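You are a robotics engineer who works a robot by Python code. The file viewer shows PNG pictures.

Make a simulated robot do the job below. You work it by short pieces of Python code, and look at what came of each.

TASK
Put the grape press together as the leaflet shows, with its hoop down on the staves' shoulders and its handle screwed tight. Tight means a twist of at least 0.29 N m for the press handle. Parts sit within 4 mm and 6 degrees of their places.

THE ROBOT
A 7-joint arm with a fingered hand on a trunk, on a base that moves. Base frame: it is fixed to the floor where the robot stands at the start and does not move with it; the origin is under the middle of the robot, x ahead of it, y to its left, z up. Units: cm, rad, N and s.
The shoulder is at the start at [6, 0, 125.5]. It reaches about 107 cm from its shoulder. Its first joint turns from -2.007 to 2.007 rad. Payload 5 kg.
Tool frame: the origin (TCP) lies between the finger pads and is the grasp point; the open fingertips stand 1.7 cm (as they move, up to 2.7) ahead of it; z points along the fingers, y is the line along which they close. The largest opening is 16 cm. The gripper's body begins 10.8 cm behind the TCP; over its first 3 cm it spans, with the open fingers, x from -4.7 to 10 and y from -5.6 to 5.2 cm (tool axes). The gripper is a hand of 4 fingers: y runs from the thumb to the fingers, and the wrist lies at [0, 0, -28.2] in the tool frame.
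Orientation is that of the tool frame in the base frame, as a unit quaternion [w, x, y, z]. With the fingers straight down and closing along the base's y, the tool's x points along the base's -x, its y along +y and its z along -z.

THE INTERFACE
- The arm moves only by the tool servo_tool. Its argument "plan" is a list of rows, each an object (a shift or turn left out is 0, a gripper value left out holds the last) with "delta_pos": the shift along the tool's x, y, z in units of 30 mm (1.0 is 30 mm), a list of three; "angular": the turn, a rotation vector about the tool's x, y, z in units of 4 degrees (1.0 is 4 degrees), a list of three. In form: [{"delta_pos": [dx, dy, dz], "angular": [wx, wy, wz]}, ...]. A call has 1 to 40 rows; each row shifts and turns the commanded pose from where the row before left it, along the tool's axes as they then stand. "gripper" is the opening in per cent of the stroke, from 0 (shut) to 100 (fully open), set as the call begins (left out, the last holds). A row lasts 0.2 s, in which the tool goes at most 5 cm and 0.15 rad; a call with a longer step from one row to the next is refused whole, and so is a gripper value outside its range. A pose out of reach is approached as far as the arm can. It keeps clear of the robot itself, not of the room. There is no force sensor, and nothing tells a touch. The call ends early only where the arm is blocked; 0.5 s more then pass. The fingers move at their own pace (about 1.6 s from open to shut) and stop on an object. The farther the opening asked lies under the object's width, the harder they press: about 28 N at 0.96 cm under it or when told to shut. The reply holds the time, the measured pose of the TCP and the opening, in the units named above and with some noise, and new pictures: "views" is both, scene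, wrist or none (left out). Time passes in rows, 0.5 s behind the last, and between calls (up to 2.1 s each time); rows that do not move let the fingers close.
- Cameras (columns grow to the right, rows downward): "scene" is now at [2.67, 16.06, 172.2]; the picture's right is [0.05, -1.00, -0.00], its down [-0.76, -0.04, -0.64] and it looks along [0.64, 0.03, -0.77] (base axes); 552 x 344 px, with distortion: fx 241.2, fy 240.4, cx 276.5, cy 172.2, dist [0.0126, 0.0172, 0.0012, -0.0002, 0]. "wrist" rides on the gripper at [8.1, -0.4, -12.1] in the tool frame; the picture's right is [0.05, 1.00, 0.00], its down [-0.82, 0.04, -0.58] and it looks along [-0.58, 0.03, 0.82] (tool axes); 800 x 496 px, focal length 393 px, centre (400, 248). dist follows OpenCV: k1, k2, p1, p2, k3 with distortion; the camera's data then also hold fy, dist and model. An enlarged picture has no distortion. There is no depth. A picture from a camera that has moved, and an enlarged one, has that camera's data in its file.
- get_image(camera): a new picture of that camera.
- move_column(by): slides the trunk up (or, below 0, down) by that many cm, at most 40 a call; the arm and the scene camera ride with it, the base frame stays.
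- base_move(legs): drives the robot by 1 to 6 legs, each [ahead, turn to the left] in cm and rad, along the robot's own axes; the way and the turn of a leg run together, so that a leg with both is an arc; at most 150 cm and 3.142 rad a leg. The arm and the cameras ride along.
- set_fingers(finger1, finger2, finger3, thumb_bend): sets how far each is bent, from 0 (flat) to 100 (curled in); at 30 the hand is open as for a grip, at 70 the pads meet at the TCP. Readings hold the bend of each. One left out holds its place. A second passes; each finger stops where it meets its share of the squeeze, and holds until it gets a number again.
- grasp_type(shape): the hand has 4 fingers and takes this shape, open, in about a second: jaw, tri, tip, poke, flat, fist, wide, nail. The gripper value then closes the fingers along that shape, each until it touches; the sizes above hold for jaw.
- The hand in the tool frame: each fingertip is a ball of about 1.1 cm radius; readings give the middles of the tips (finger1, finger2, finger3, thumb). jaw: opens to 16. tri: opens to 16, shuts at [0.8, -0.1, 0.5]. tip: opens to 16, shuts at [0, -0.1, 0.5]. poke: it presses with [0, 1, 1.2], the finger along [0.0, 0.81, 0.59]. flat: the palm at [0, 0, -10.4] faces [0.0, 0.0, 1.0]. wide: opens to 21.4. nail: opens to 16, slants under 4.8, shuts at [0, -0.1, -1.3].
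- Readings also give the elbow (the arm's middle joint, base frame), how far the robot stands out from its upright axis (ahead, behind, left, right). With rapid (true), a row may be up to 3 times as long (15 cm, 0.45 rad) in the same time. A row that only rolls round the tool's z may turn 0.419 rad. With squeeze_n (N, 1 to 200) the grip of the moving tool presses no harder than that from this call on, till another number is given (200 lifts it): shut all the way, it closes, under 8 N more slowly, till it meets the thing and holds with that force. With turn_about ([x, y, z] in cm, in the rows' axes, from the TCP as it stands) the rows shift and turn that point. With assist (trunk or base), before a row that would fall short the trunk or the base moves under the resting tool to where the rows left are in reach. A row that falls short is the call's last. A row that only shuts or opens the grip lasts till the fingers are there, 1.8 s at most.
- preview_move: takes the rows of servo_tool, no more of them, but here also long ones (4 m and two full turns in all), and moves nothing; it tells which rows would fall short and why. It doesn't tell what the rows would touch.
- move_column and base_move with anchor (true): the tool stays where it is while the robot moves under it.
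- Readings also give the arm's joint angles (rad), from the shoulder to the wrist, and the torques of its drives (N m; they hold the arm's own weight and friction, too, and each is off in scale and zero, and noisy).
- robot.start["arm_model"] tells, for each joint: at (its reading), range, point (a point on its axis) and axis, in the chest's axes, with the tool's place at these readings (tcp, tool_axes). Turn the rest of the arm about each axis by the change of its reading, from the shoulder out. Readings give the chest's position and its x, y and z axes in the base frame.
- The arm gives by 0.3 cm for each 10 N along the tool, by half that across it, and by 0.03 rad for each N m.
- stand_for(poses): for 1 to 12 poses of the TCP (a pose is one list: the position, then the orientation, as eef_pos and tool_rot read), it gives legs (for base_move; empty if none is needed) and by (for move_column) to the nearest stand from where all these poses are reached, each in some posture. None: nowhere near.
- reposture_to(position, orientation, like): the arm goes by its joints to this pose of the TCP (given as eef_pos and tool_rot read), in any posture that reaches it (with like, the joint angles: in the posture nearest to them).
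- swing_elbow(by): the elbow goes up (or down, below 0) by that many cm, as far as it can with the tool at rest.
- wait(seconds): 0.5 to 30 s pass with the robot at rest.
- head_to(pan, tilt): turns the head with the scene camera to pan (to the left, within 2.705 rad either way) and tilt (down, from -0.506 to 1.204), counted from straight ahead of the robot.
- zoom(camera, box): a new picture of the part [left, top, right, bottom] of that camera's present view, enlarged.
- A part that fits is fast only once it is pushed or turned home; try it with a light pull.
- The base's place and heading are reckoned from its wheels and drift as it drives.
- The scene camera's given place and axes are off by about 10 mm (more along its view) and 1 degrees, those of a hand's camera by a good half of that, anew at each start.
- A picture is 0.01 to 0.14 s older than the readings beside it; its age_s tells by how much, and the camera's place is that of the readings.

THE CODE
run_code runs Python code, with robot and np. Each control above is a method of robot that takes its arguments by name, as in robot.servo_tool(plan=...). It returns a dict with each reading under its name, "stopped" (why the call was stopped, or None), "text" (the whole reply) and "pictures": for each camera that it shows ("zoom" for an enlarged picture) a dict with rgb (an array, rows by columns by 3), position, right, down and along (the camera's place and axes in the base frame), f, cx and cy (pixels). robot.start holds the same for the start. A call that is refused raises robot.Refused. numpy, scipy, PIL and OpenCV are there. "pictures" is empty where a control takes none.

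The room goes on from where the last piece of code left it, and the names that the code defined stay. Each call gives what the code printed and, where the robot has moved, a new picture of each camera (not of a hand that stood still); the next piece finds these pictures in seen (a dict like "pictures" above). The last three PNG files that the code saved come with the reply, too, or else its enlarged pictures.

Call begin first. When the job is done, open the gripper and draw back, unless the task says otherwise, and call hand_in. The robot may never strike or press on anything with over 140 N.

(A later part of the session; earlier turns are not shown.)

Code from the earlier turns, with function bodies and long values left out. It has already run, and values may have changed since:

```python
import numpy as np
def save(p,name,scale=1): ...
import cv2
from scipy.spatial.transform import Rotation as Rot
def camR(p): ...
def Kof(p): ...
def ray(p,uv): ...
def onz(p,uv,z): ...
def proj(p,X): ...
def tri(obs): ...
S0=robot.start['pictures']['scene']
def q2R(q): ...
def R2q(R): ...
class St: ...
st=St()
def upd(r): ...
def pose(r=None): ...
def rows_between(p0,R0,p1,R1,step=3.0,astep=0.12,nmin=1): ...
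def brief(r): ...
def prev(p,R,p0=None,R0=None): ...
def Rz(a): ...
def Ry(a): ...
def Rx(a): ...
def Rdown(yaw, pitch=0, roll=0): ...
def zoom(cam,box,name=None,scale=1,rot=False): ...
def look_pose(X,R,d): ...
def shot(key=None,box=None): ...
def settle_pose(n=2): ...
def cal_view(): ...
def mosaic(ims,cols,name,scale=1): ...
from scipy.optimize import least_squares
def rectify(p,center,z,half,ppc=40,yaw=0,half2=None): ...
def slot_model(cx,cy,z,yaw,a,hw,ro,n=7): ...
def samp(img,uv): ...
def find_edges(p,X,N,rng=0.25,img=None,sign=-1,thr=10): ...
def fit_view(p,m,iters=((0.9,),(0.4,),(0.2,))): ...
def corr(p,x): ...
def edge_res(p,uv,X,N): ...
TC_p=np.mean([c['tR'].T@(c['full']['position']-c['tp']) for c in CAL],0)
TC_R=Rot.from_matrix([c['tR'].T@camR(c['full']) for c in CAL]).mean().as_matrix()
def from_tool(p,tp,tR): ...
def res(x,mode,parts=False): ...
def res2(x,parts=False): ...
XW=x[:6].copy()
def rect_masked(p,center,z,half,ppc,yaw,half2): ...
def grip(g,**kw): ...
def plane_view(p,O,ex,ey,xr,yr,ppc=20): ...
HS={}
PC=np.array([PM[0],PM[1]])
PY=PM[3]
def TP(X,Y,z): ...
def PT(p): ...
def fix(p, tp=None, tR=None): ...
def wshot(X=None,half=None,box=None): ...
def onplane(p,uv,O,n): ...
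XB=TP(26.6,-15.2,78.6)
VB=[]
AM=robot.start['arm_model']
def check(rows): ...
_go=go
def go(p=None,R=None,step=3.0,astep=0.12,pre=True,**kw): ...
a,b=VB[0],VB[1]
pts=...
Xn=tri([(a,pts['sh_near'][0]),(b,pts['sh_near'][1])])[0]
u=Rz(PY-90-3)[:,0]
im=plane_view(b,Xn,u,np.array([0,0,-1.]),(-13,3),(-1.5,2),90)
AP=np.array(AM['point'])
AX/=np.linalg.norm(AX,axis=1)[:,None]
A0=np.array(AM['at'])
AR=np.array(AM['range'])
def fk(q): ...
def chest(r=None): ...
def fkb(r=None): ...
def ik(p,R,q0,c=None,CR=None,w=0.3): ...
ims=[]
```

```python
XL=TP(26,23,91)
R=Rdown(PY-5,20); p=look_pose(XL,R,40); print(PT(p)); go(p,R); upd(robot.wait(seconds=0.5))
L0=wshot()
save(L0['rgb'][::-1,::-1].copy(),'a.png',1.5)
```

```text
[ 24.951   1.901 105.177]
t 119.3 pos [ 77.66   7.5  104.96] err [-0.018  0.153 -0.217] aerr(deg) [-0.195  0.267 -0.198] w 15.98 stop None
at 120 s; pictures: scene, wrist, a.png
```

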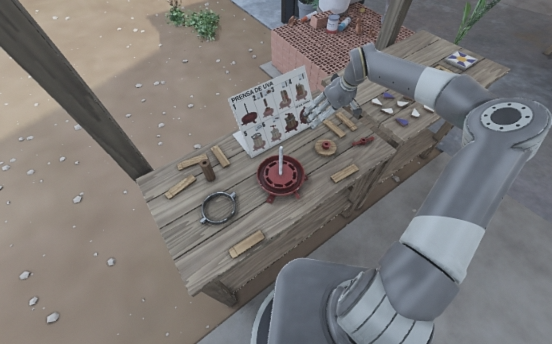

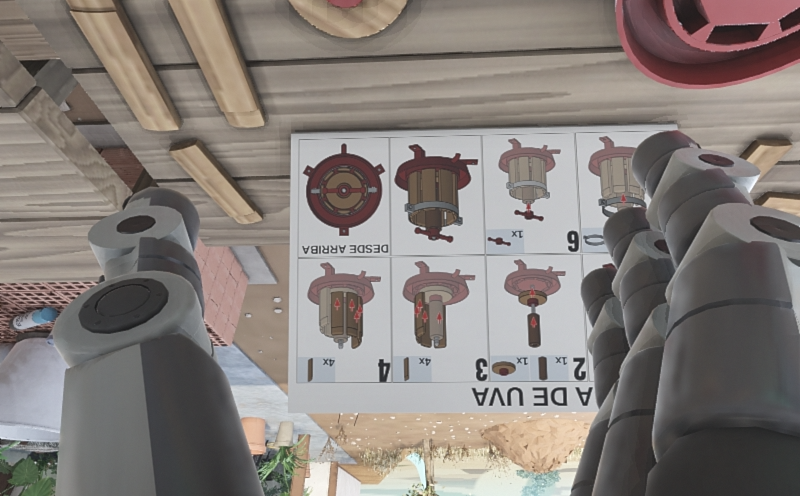

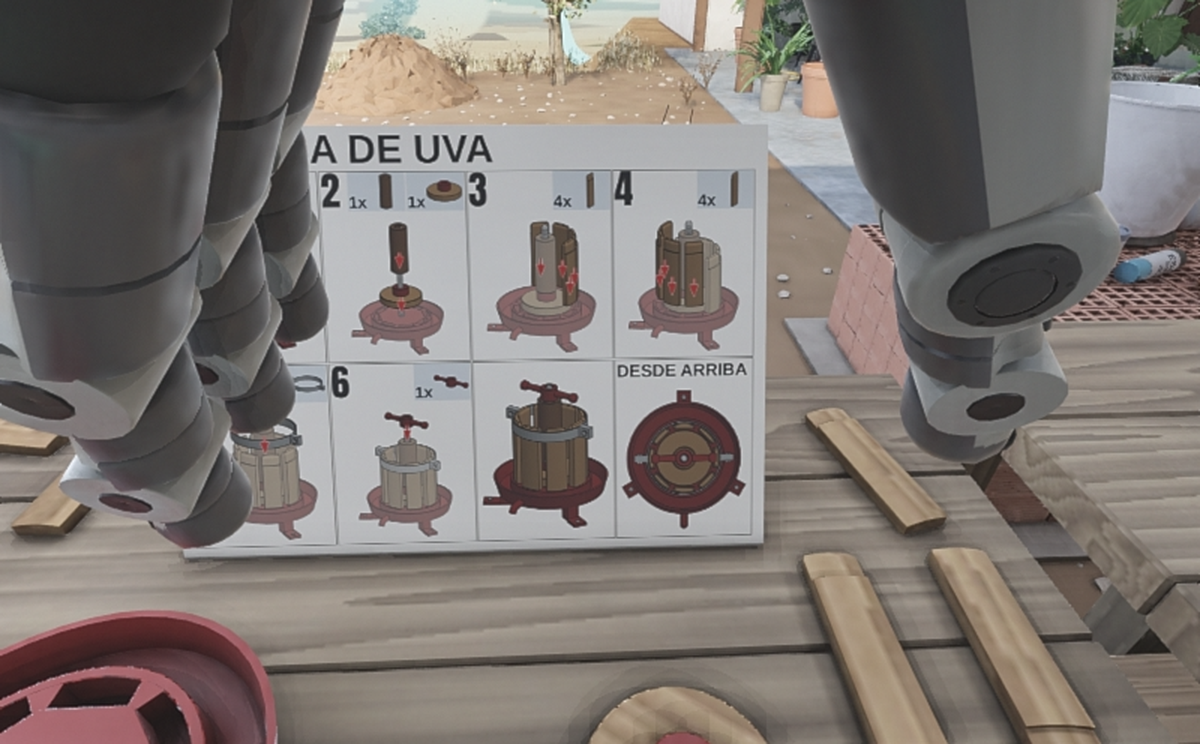

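```python
zoom('wrist',[290,255,490,385],'a.png',2,True)
zoom('wrist',[290,135,490,259],'b.png',2,True)
zoom('wrist',[430,255,600,385],'c.png',2,True);
```

```text
at 120 s; pictures: a.png, b.png, c.png
```

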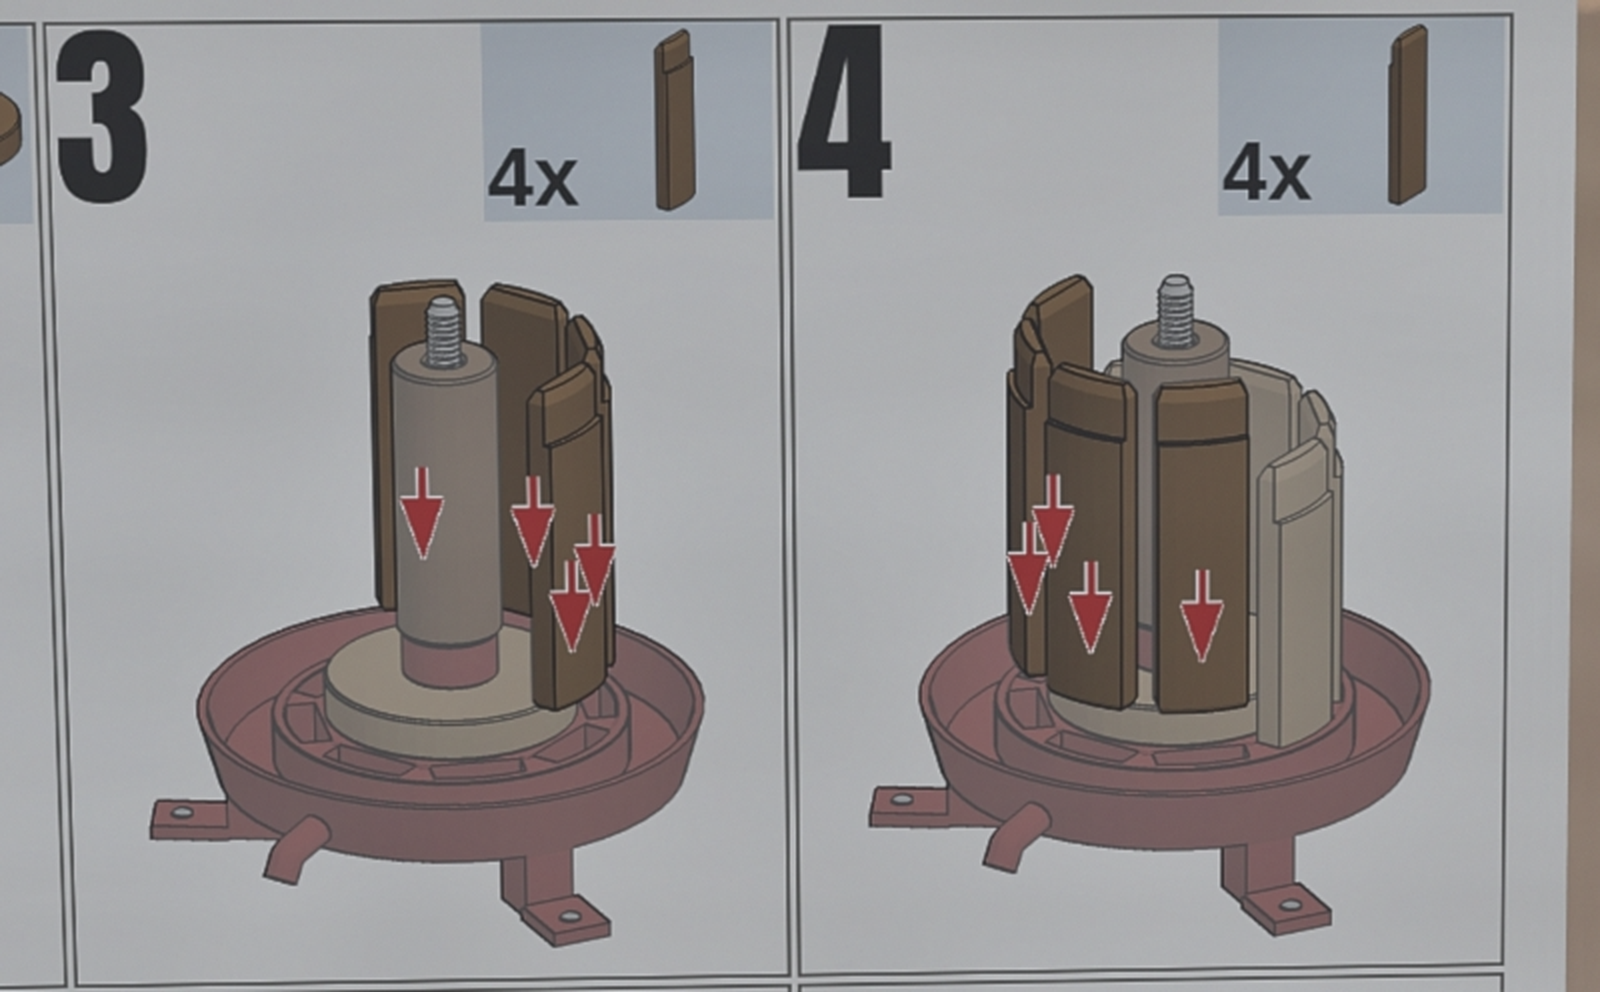

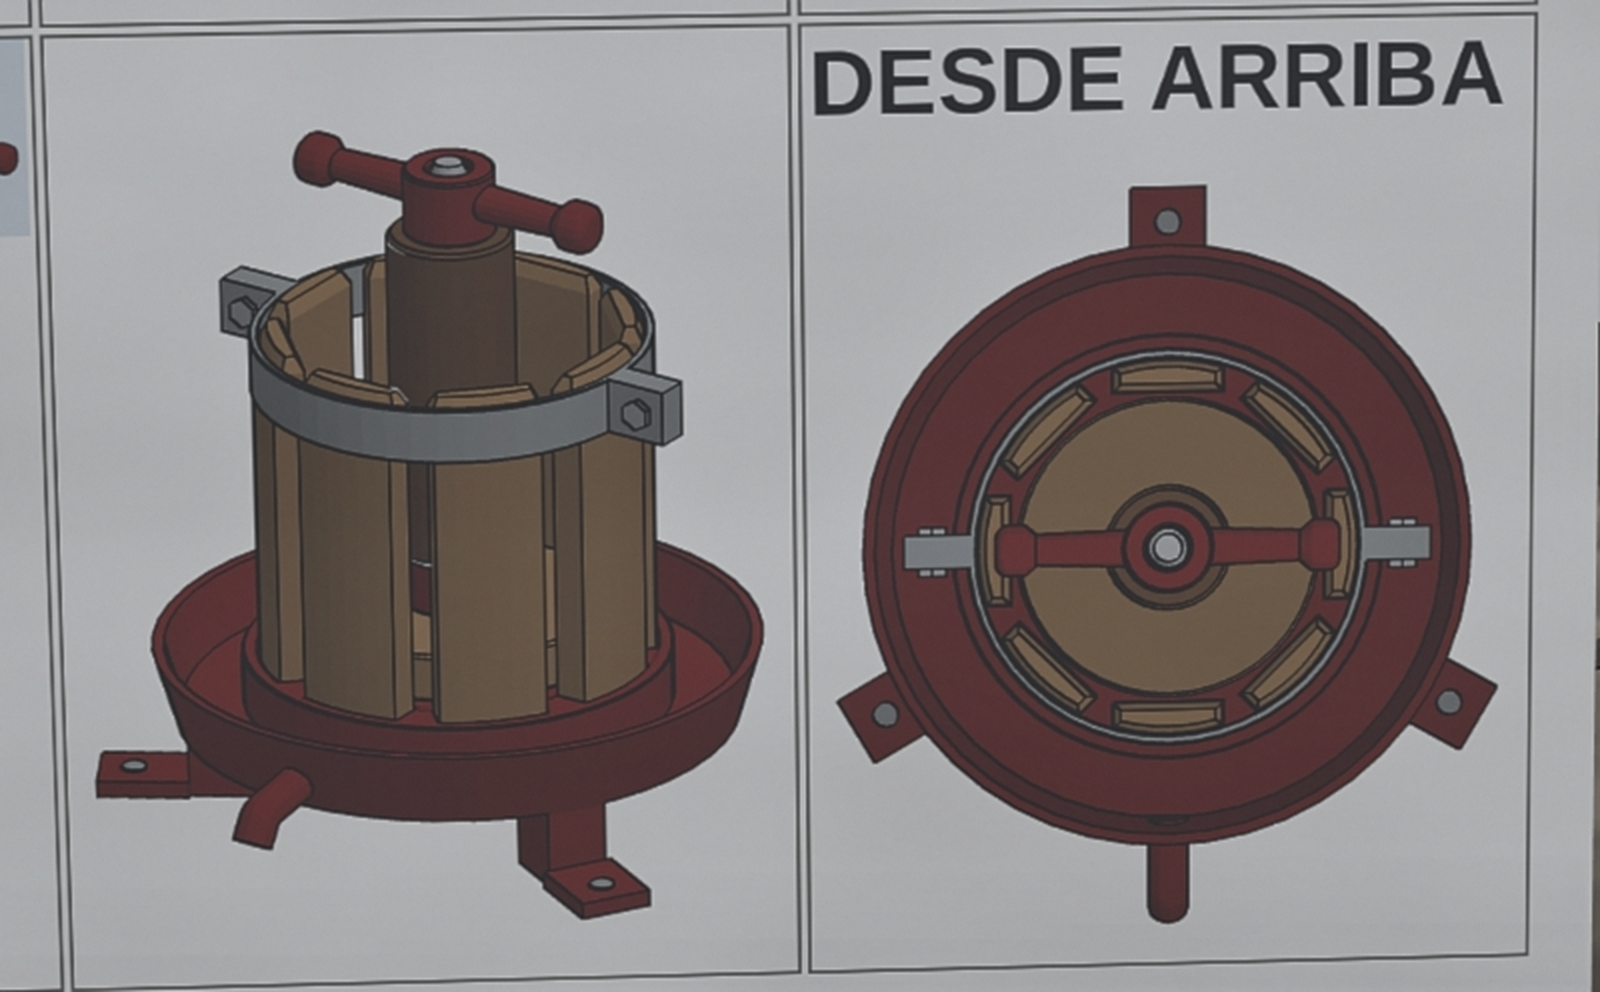

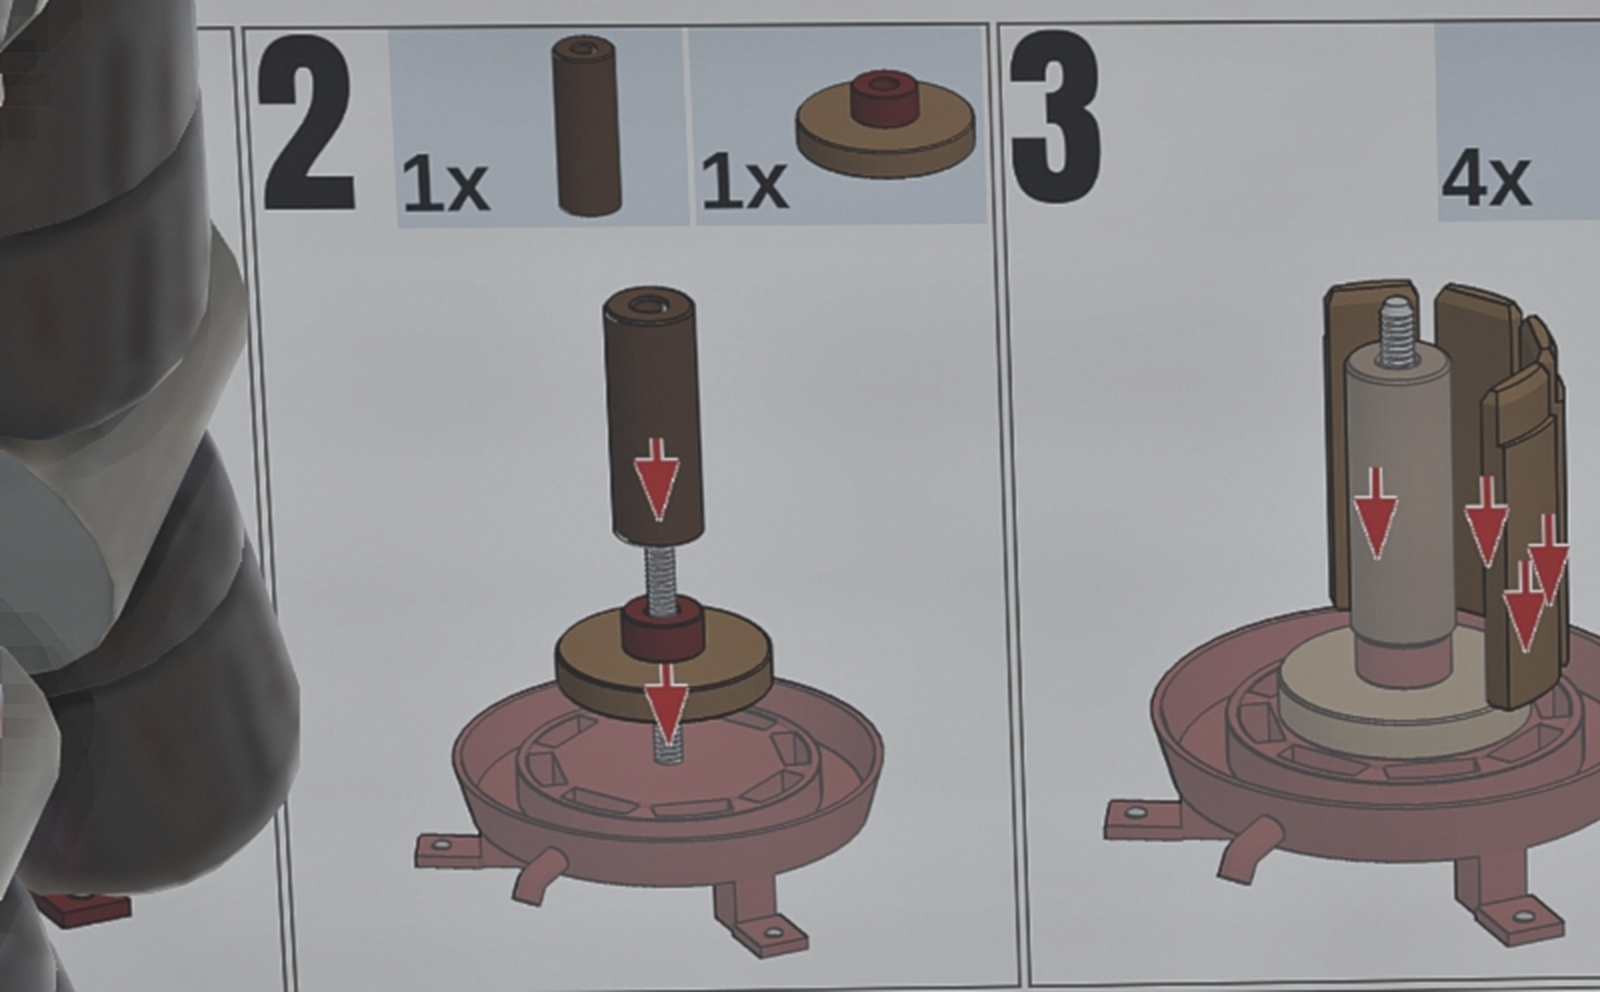

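```python
XP=TP(29.7,1.6,80.5); VP=[]
go(TP(22,-8,103),Rdown(10,10))
for yaw,pit,d in ((0,-15,32),(0,25,30),(-45,25,30)):
    R=Rdown(yaw,pit); p=look_pose(XP,R,d); print(PT(p)); go(p,R); upd(robot.wait(seconds=0.5))
    VP.append(wshot(XP,100))
mosaic([v['rgb'] for v in VP],2,'a.png')
print(st.last['joint angles'],st.last['elbow'])
```

```text
t 121.2 pos [ 68.42   2.7  102.96] err [-0.093  0.123 -0.04 ] aerr(deg) [-0.275 -0.163 -0.117] w 15.98 stop None
[25.652 -3.376 96.72 ]
t 122.5 pos [74.25  3.41 96.8 ] err [-0.126  0.238  0.08 ] aerr(deg) [-0.144  0.174 -0.212] w 15.98 stop None
[20.603 -8.502 87.827]
t 124.7 pos [67.07  3.38 87.84] err [-0.11   0.148  0.013] aerr(deg) [0.112 0.178 0.025] w 15.98 stop None
[16.124  0.89  87.827]
t 127.0 pos [70.83 13.07 87.82] err [ 0.021  0.087 -0.007] aerr(deg) [ 0.239  0.018 -0.006] w 15.98 stop None
[0.227, 1.253, 0.888, 1.539, -1.984, 1.309, 0.152] [43.32, -5.48, 135.09]
at 127 s; pictures: scene, wrist, a.png
```

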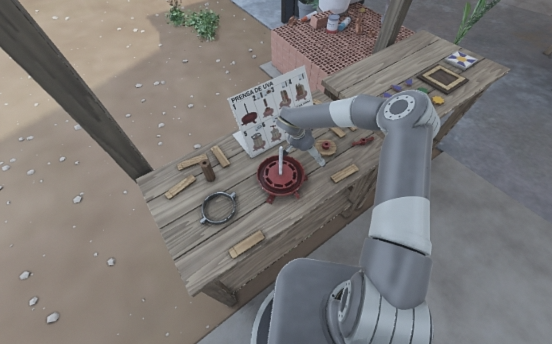

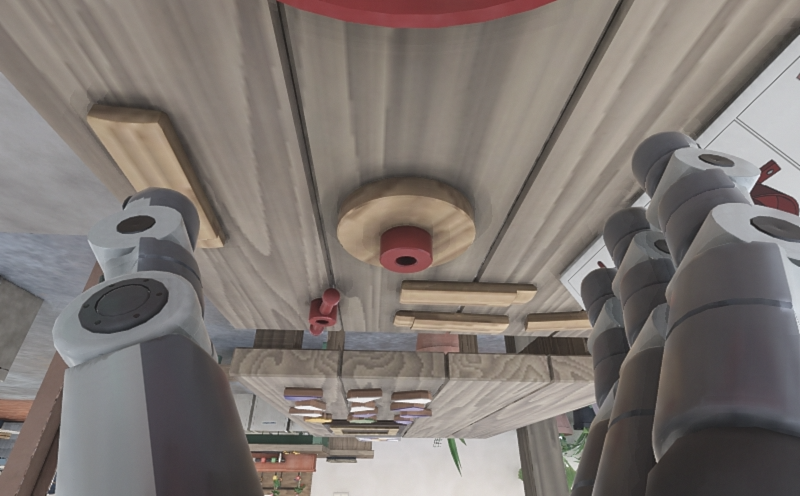

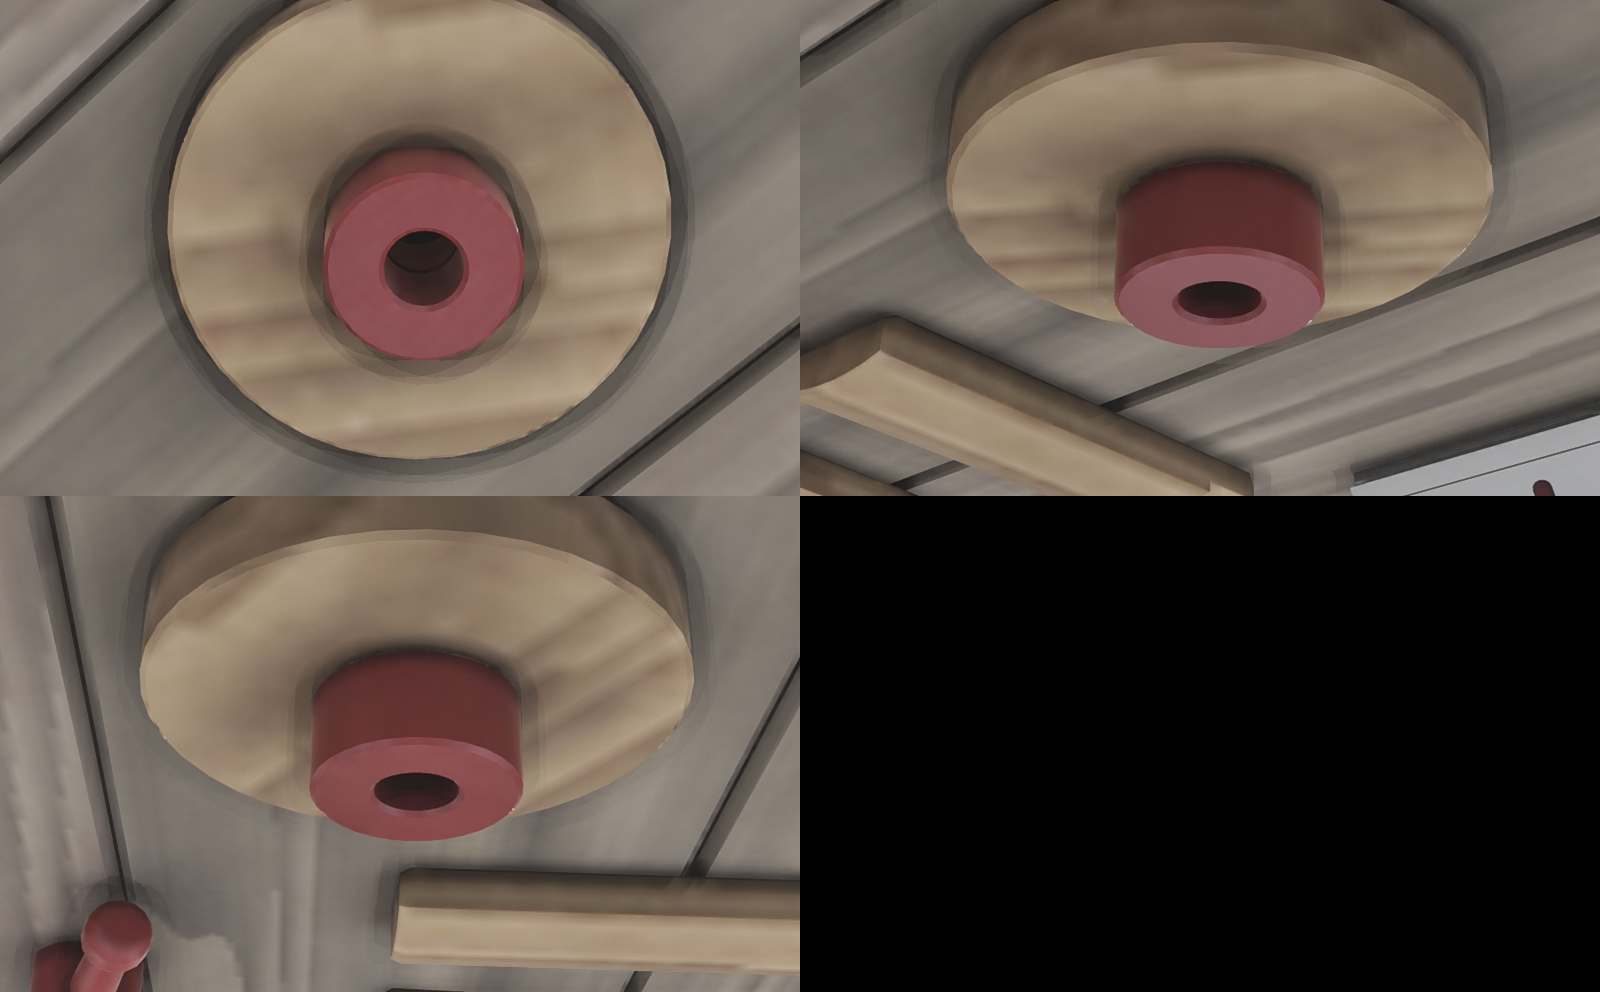

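```python
def hand_spheres(tips=None):
    S=[];L=[]
    for x in (-3,0,3):
        for y in (-3.4,0,3.2):
            for z in (-12,-15): S.append((x,y,z,2.4));L.append('palm')
    for x in (6.5,8.5):
        for z in (-12.3,-14): S.append((x,-0.3,z,2.0));L.append('cam')
    for z in (-19,-22,-25,-28,-31): S.append((0,0,z,5.0));L.append('wrist')
    tips=np.array(st.last['fingertips'] if tips is None else tips)
    for i,t in enumerate(tips):
        s=1 if i<3 else -1; k=np.array([t[0],s*3.7,-10.]); y=abs(t[1])
        pip=np.array([t[0],s*np.interp(y,[1.5,3,9,12.3],[5.4,6.2,7.2,8.0]),np.interp(y,[1.5,9,12.3],[-4.5,-5,-5.5])])
        dip=np.array([t[0],s*np.interp(y,[1.5,3,9,12.3],[3.6,4.7,8.7,10.6]),t[2]-np.interp(y,[1.5,3,9,12.3],[1.9,2.0,2.5,1.8])])
        for q,r in ((k,1.5),((k+pip)/2,1.4),(pip,1.5),((pip+dip)/2,1.2),(dip,1.3)): S.append((*q,r));L.append('f%d'%i)
        S.append((*t,1.15));L.append('tip%d'%i)
    return np.array(S),L
def sd_cyl(Q,c,r,z0,z1):
    a=np.hypot(Q[:,0]-c[0],Q[:,1]-c[1])-r; b=np.abs(Q[:,2]-(z0+z1)/2)-(z1-z0)/2
    return np.minimum(np.maximum(a,b),0)+np.hypot(np.maximum(a,0),np.maximum(b,0))
def sd_box(Q,lo,hi):
    d=np.abs(Q-(np.array(lo)+hi)/2)-(np.array(hi)-lo)/2
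    return np.minimum(d.max(1),0)+np.linalg.norm(np.maximum(d,0),axis=1)
def sd_leaf(Q):
    c,s=np.cos(np.radians(25)),np.sin(np.radians(25)); y=Q[:,1]-16.5; z=Q[:,2]-78
    return sd_box(np.c_[Q[:,0],y*c-z*s,y*s+z*c],[-4,0,0],[39.5,12,33])
OB={'table':lambda Q:sd_box(Q,[-53.5,-20,0],[57.5,39.5,77.95]),'table2':lambda Q:sd_box(Q,[58,-24,0],[170,45,87]),
    'spindle':lambda Q:sd_cyl(Q,(0,0),0.75,78,102),'tray':lambda Q:sd_cyl(Q,(0,0),10.8,78,83.7),'leaf':sd_leaf,
    'tube':lambda Q:sd_cyl(Q,(-24.8,20),2.3,78,91),'post':lambda Q:sd_box(Q,[-54,39,0],[-42,51,250]),
    'hoop':lambda Q:sd_cyl(Q,(-30.2,4.5),9.5,78,80.2),'plate':lambda Q:sd_cyl(Q,(29.7,1.6),5.3,78,82)}
def toT(X): X=np.atleast_2d(X); return np.c_[(X[:,:2]-PC)@Rz(PY-90)[:2,:2],X[:,2]]
st.held=np.zeros((0,4))
def clear(p,R,skip=(),tips=None):
    S,L=hand_spheres(tips); S=np.vstack([S,st.held]); L=L+['held']*len(st.held)
    Q=toT(p+S[:,:3]@R.T); out=[]
    for n,f in OB.items():
        d=f(Q)-S[:,3]
        for j,l in enumerate(L):
            if n in skip or (n,l) in skip or (n,l[:3]) in skip or l in skip: d[j]=99
        out.append((round(float(d.min()),2),n,L[d.argmin()]))
    return min(out)
def path_clear(p0,R0,p1,R1,skip=(),tips=None):
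    rv=Rot.from_matrix(R0.T@R1).as_rotvec(); n=int(max(2,np.linalg.norm(p1-p0)/1.0,np.linalg.norm(rv)/0.05))
    return min(clear(p0+(p1-p0)*t,R0@Rot.from_rotvec(rv*t).as_matrix(),skip,tips) for t in np.linspace(0,1,n+1)[1:])
_go2=go
def go(p=None,R=None,step=3.0,astep=0.12,margin=1.5,skip=(),**kw):
    p=st.p.copy() if p is None else np.array(p,float); R=st.R.copy() if R is None else np.array(R,float)
    c=path_clear(st.p,st.R,p,R,skip)
    if c[0]<margin and c[0]<clear(st.p,st.R,skip)[0]-0.01: raise RuntimeError('clearance %s'%(c,))
    return _go2(p,R,step,astep,**kw)
print(clear(st.p,st.R))
go(st.p+Rz(PY-90)@[7,0,4])
tops=[(424,268),(420,302),(416,297)]
X,e=tri(list(zip(VP,tops))); print('hub top',PT(X),e); HUB=X
for v,(a,b) in zip(VP,[((324,268),(524,268)),((315,300),(525,300)),((309,292),(523,292))]): print('hub d',np.linalg.norm(onz(v,a,X[2]-.1)-onz(v,b,X[2]-.1)))
print('hole d',np.linalg.norm(onz(VP[0],(384,268),X[2]-.1)-onz(VP[0],(463,268),X[2]-.1)))
v=VP[2]; n=v['along'].copy(); n[2]=0; n/=np.linalg.norm(n)
print('hub base',onplane(v,(416,151),X-n*1.95,n))
zt=onplane(v,(416,151),X-n*1.95,n)[2]
print('plate d',np.linalg.norm(onz(VP[0],(168,220),zt-.1)-onz(VP[0],(671,220),zt-.1)))
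# leaflet corners
print('leaf top right',PT(tri([(L0,(289,413)),(S0,(278.5,102))])[0]), 'bottom right',PT(onz(L0,(291,133),78.2)))
```

```text
(-0.21, 'spindle', 'cam')
t 128.4 pos [75.51  8.02 91.97] err [-0.17   0.064  0.143] aerr(deg) [0.1   0.103 0.22 ] w 15.98 stop None
hub top [29.387  1.875 81.705] [0.037023771722312374, 0.042034699309350936, 0.023694521618460005]
hub d 3.995811582247975
hub d 3.981396430053718
hub d 4.022646047503923
hole d 1.5783197498511727
hub base [79.293  5.445 79.745]
plate d 10.601277111039758
leaf top right [ 36.467  30.894 104.142] bottom right [38.15  17.991 78.2  ]
at 128 s; pictures: scene, wrist
```

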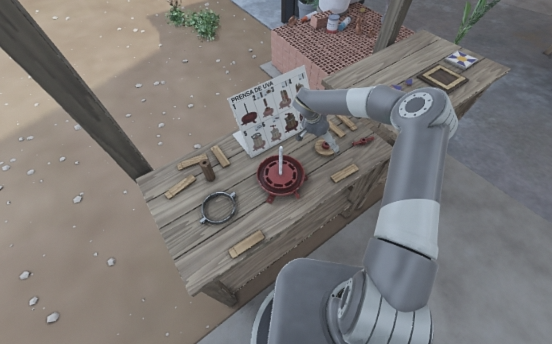

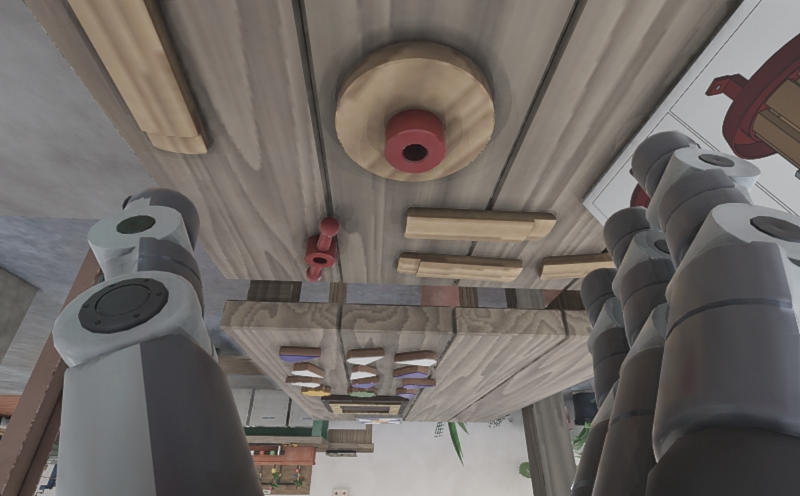

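```python
def Rfw(h,tilt): return Rdown(h+180,-tilt)
PIN=np.array([0,-0.13,0.55])   # pinch centre in tool frame
def tcp_for(X,R,off=PIN): return np.array(X)-R@off
q0=[0.3,0.4,0.2,2.0,0,0.5,0.3]
Xg=np.r_[HUB[:2],81.0]
for X,h in ((Xg+[0,0,12],5),(Xg,5),(TP(0,0,107),15),(TP(0,0,86.6),15)):
    R=Rfw(h,55); q,e=ik(tcp_for(X,R),R,q0); print(q,e,fk(q)[2][3]+chest()[0])
go(TP(20,-12,112),Rdown(-45,0))
R=Rdown(-130,-15); prev(TP(20,-12,112),R)
```

```text
[ 0.397  1.048  0.53   1.83   0.368 -0.718  1.124] 0.010938728073572703 [ 39.203 -11.841 141.782]
[ 0.429  1.364  0.563  1.659  0.27  -0.823  1.083] 0.011082037403488435 [ 41.88  -14.197 130.083]
[-0.067  0.452  0.494  2.413  0.727 -0.851  1.375] 0.016424517275272294 [ 25.807   3.151 158.692]
[ 0.074  1.17   0.559  2.224  0.631 -1.403  1.406] 0.020135338216936978 [ 42.938  -0.689 137.418]
t 130.7 pos [ 64.32   1.35 111.99] err [ 0.071  0.12  -0.01 ] aerr(deg) [-0.212  0.088  0.078] w 15.98 stop None
every row is in reach
fingertips at the last pose, as now bent (base frame): [[73.1, -2.2, 112.3], [71.2, -4.4, 111.5], [69.4, -6.6, 110.7], [57.3, 7.3, 111.7]]
at 131 s; pictures: scene, wrist
```

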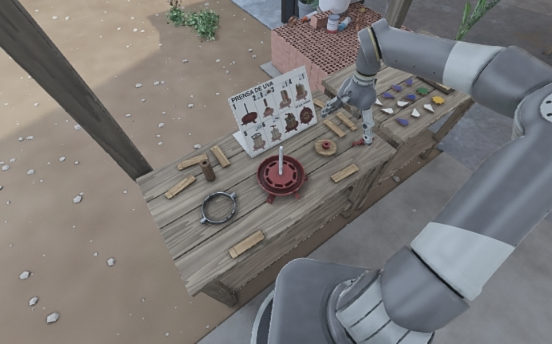

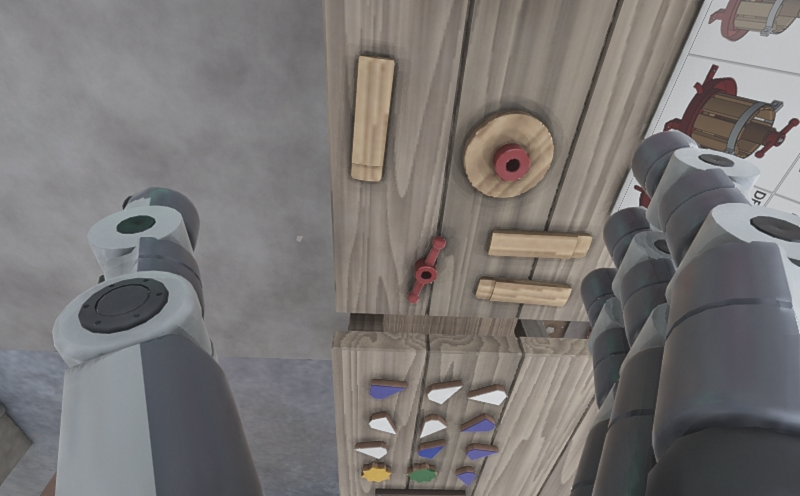

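```python
def repose(p,R,like):
    q,e=ik(np.array(p),R,like); assert e<0.2,(q,e)
    r=upd(robot.reposture_to(position=[float(x) for x in p],orientation=R2q(R),like=[float(x) for x in q]))
    st.p,st.R=np.array(p,float),R; brief(r); print(r['joint angles'],r['chest position']); 
    mp,mR=pose(r)
    if np.linalg.norm(mp-p)>0.6 or Rot.from_matrix(mR@R.T).magnitude()>0.03: print(r['text']); st.p,st.R=mp,mR
    return r
go(TP(25,-25,116))
R=Rfw(5,54)
repose(TP(30,-20,116),R,[0.4,0.5,0.5,2.0,0.3,-0.5,1.1])
upd(robot.grasp_type(shape='tip')); grip(45)
go(tcp_for(Xg+[0,0,8],R),R); upd(robot.wait(seconds=0.5))
v=wshot(HUB,120); save(v,'a.png'); print(proj(v,HUB)); print(st.last['joint angles'],st.last['fingertips'])
```

```text
t 132.2 pos [ 58.3  -11.34 115.99] err [-0.091  0.066 -0.01 ] aerr(deg) [-0.256 -0.018 -0.028] w 15.98 stop None
t 136.0 pos [ 65.47 -11.66 115.98] err [ 0.008 -0.142 -0.02 ] aerr(deg) [ 0.174 -0.2    0.232] w 15.98 stop None
[1.356, 0.487, 1.134, 2.278, 0.01, -0.251, 1.126] [-0.01, -0.1, 125.48]
t 142.3 pos [80.29  4.1  89.38] err [-0.023  0.125  0.057] aerr(deg) [-0.03  -0.157 -0.132] w 7.15 stop None
[[399.883 248.112]]
[0.442, 1.168, 0.586, 1.78, 0.377, -0.752, 1.035] [[3.05, 12.45, -1.46], [-0.01, 4.61, 0.56], [-3.01, 12.48, -1.5], [-0.03, -4.91, 0.35]]
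at 143 s; pictures: scene, wrist, a.png
```

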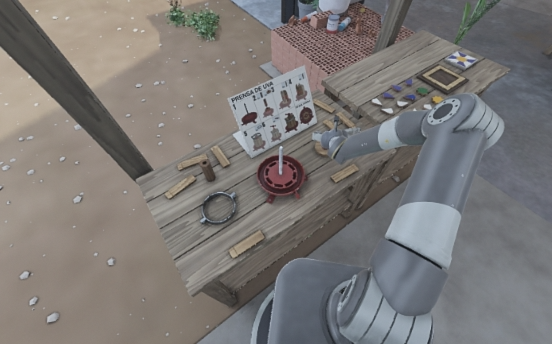

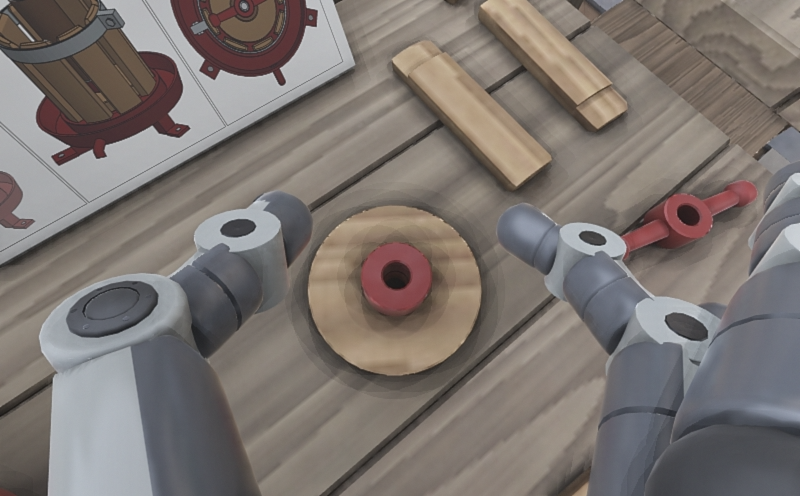

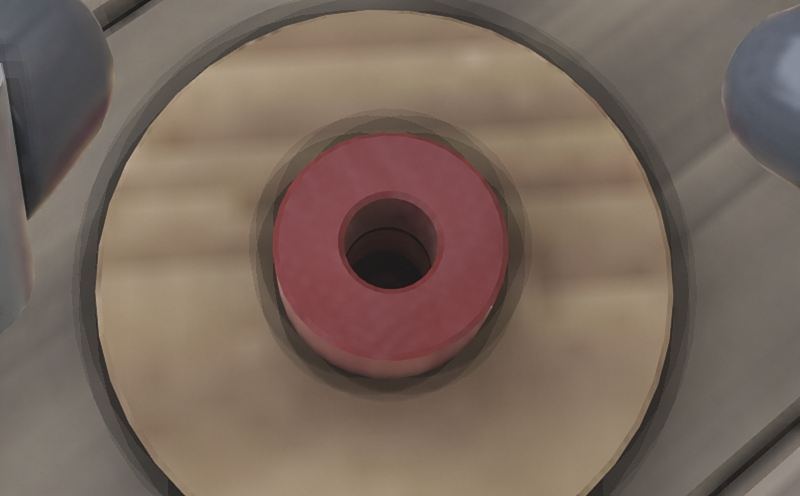

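```python
def tool_cam(p):
    q=dict(p); q['position']=TC_p.copy(); q['right'],q['down'],q['along']=TC_R.T; return corr(q,XW)
def ball_outline(p,c,r,n=60):
    d=np.array(c)-p['position']; D=np.linalg.norm(d); d/=D
    a=np.cross(d,[0.3,0.2,1]);a/=np.linalg.norm(a);b=np.cross(d,a); t=np.linspace(0,2*np.pi,n)
    return np.array(c)-d*r*r/D+r*np.sqrt(1-r*r/D/D)*(np.outer(np.cos(t),a)+np.outer(np.sin(t),b))
def draw(im,p,X,col=(0,255,0),closed=False,dots=False,sc=1):
    uv=(proj(p,X)*sc-0.5)
    if dots:
        for u in uv:
            if np.isfinite(u).all() and abs(u).max()<1e4: cv2.circle(im,tuple(int(k) for k in (u*16).round()),16,col,-1,cv2.LINE_AA,4)
    else: cv2.polylines(im,[(uv*16).round().astype(np.int32)],closed,col,1,cv2.LINE_AA,4)
    return im
ims=[]
for key in (('jaw',24),('jaw',7),('tip',100),('nail',24)):
    r,w,z=HS[key]; q=tool_cam(w); im=cv2.resize(w['rgb'],None,fx=2,fy=2,interpolation=cv2.INTER_CUBIC)
    for t in r['fingertips']: draw(im,q,ball_outline(q,t,1.1),dots=True,sc=2)
    ims.append(im[200:700,200:1400])
mosaic(ims,1,'a.png')
```

```text
at 143 s; pictures: a.png
```

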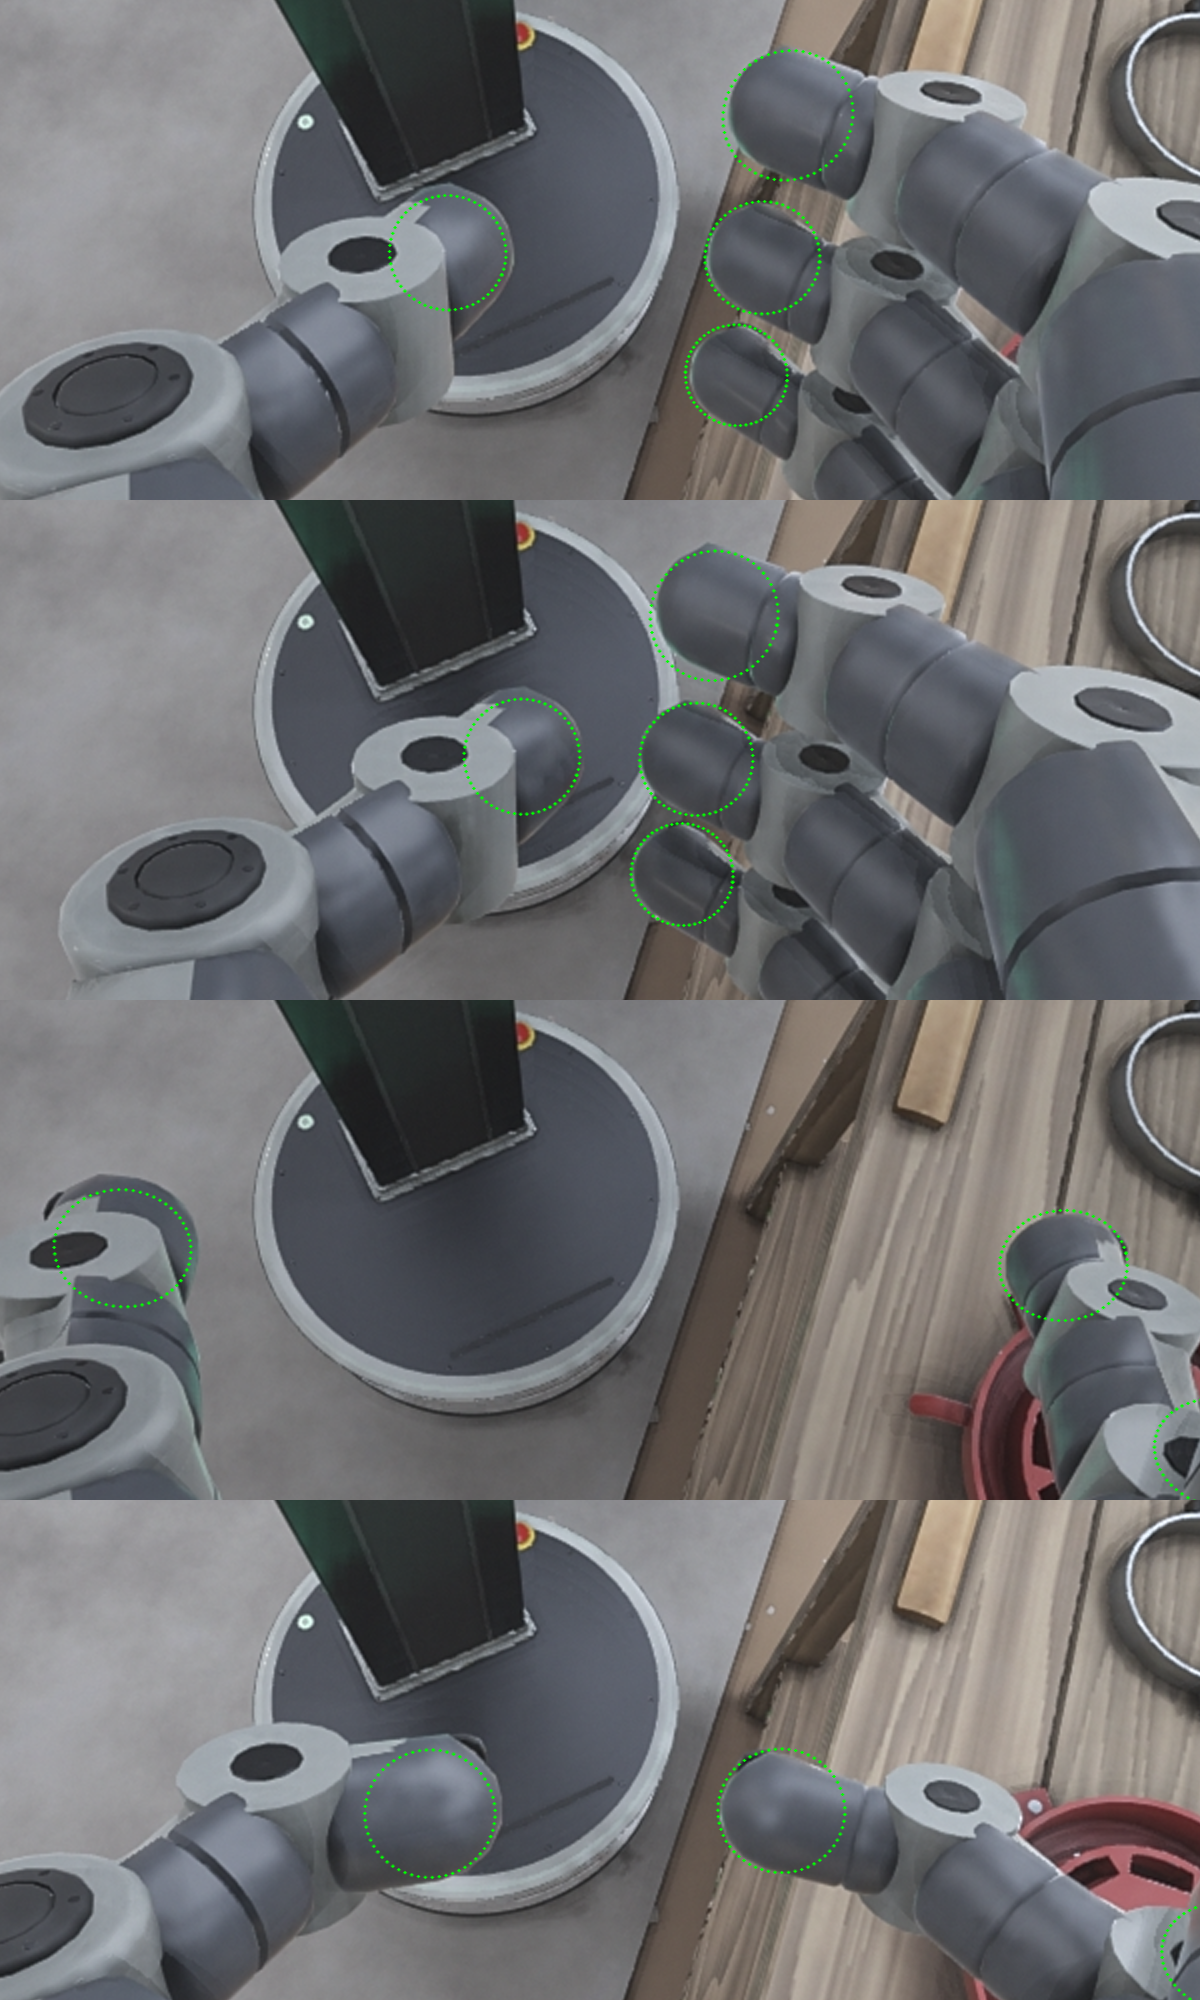

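```python
PIN=np.array([0,0,0.52])
X2=onz(v,(391,241),81.7); print(X2-HUB)
Xg=np.r_[(X2[:2]*0.6+HUB[:2]*0.4),81.15]
grip(36)
go(tcp_for(Xg+[0,0,2.5],R),R,skip=('plate',),margin=0.2)
go(tcp_for(Xg,R),R,step=0.8,skip=('plate',),margin=0.2); upd(robot.wait(seconds=0.5))
v=wshot(HUB,130); im=v['rgb'].copy()
def circle(c,r,n=60,R=np.eye(3)):
    t=np.linspace(0,2*np.pi,n); return np.array(c)+r*(np.outer(np.cos(t),R[:,0])+np.outer(np.sin(t),R[:,1]))
tp,tR=pose(); pc=tp+tR@PIN; print(pc)
draw(im,v,circle(np.r_[pc[:2],81.7],1.9),dots=True); save(im,'a.png')
```

```text
[ 0.109  0.162 -0.005]
t 145.0 pos [80.45  4.13 83.93] err [ 0.072  0.057 -0.043] aerr(deg) [ 0.022 -0.207  0.026] w 5.62 stop None
t 146.0 pos [80.41  4.21 81.51] err [0.032 0.137 0.037] aerr(deg) [ 0.176 -0.2   -0.024] w 5.68 stop None
[80.85   4.247 81.166]
at 147 s; pictures: scene, wrist, a.png
```

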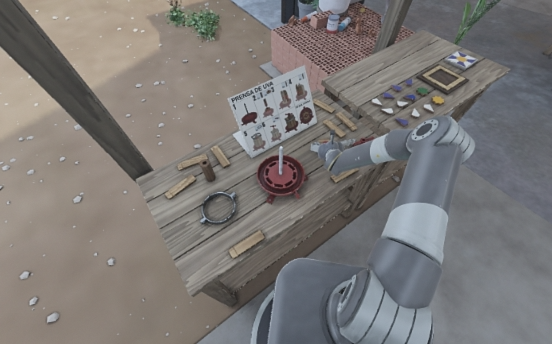

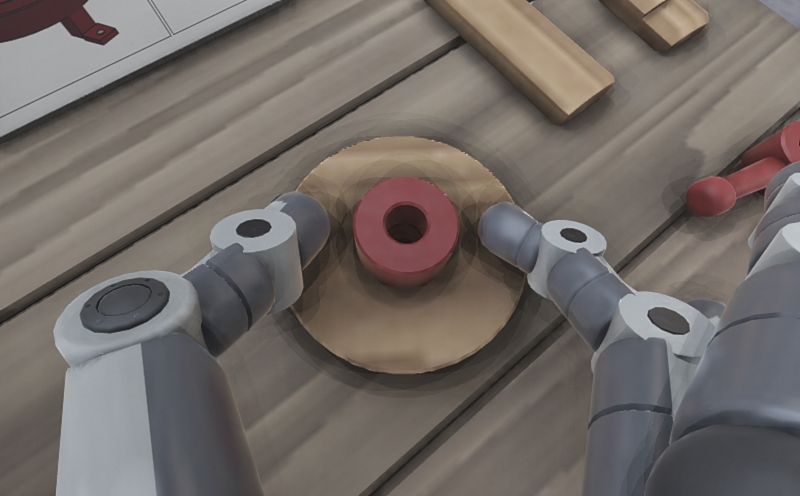

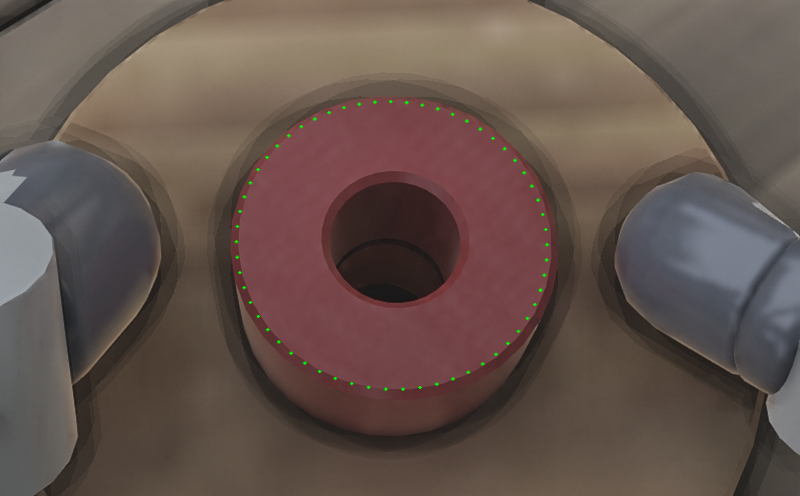

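```python
r=grip(0,squeeze_n=20); upd(robot.wait(seconds=0.7)); print(st.last['width'],st.last['fingertips'])
v1=wshot(box=[280,120,540,400])
del OB['plate']
go(st.p+[0,0,3],step=0.8,margin=0); upd(robot.wait(seconds=0.7)); print(st.last['width'],st.last['fingertips'])
v2=wshot(box=[280,120,540,400])
mosaic([v1['rgb'],v2['rgb']],2,'a.png')
```

```text
3.42 [[2.98, 12.45, -1.58], [0.0, 3.0, 0.7], [-2.97, 12.18, -1.17], [0.04, -3.02, 0.48]]
t 149.4 pos [80.43  4.09 84.29] err [ 0.052  0.017 -0.183] aerr(deg) [ 0.063  0.052 -0.076] w 3.38 stop None
3.38 [[3.01, 9.36, 0.34], [-0.12, 2.81, 0.59], [-3.02, 10.04, 0.29], [-0.06, -2.98, 0.47]]
at 150 s; pictures: scene, wrist, a.png
```

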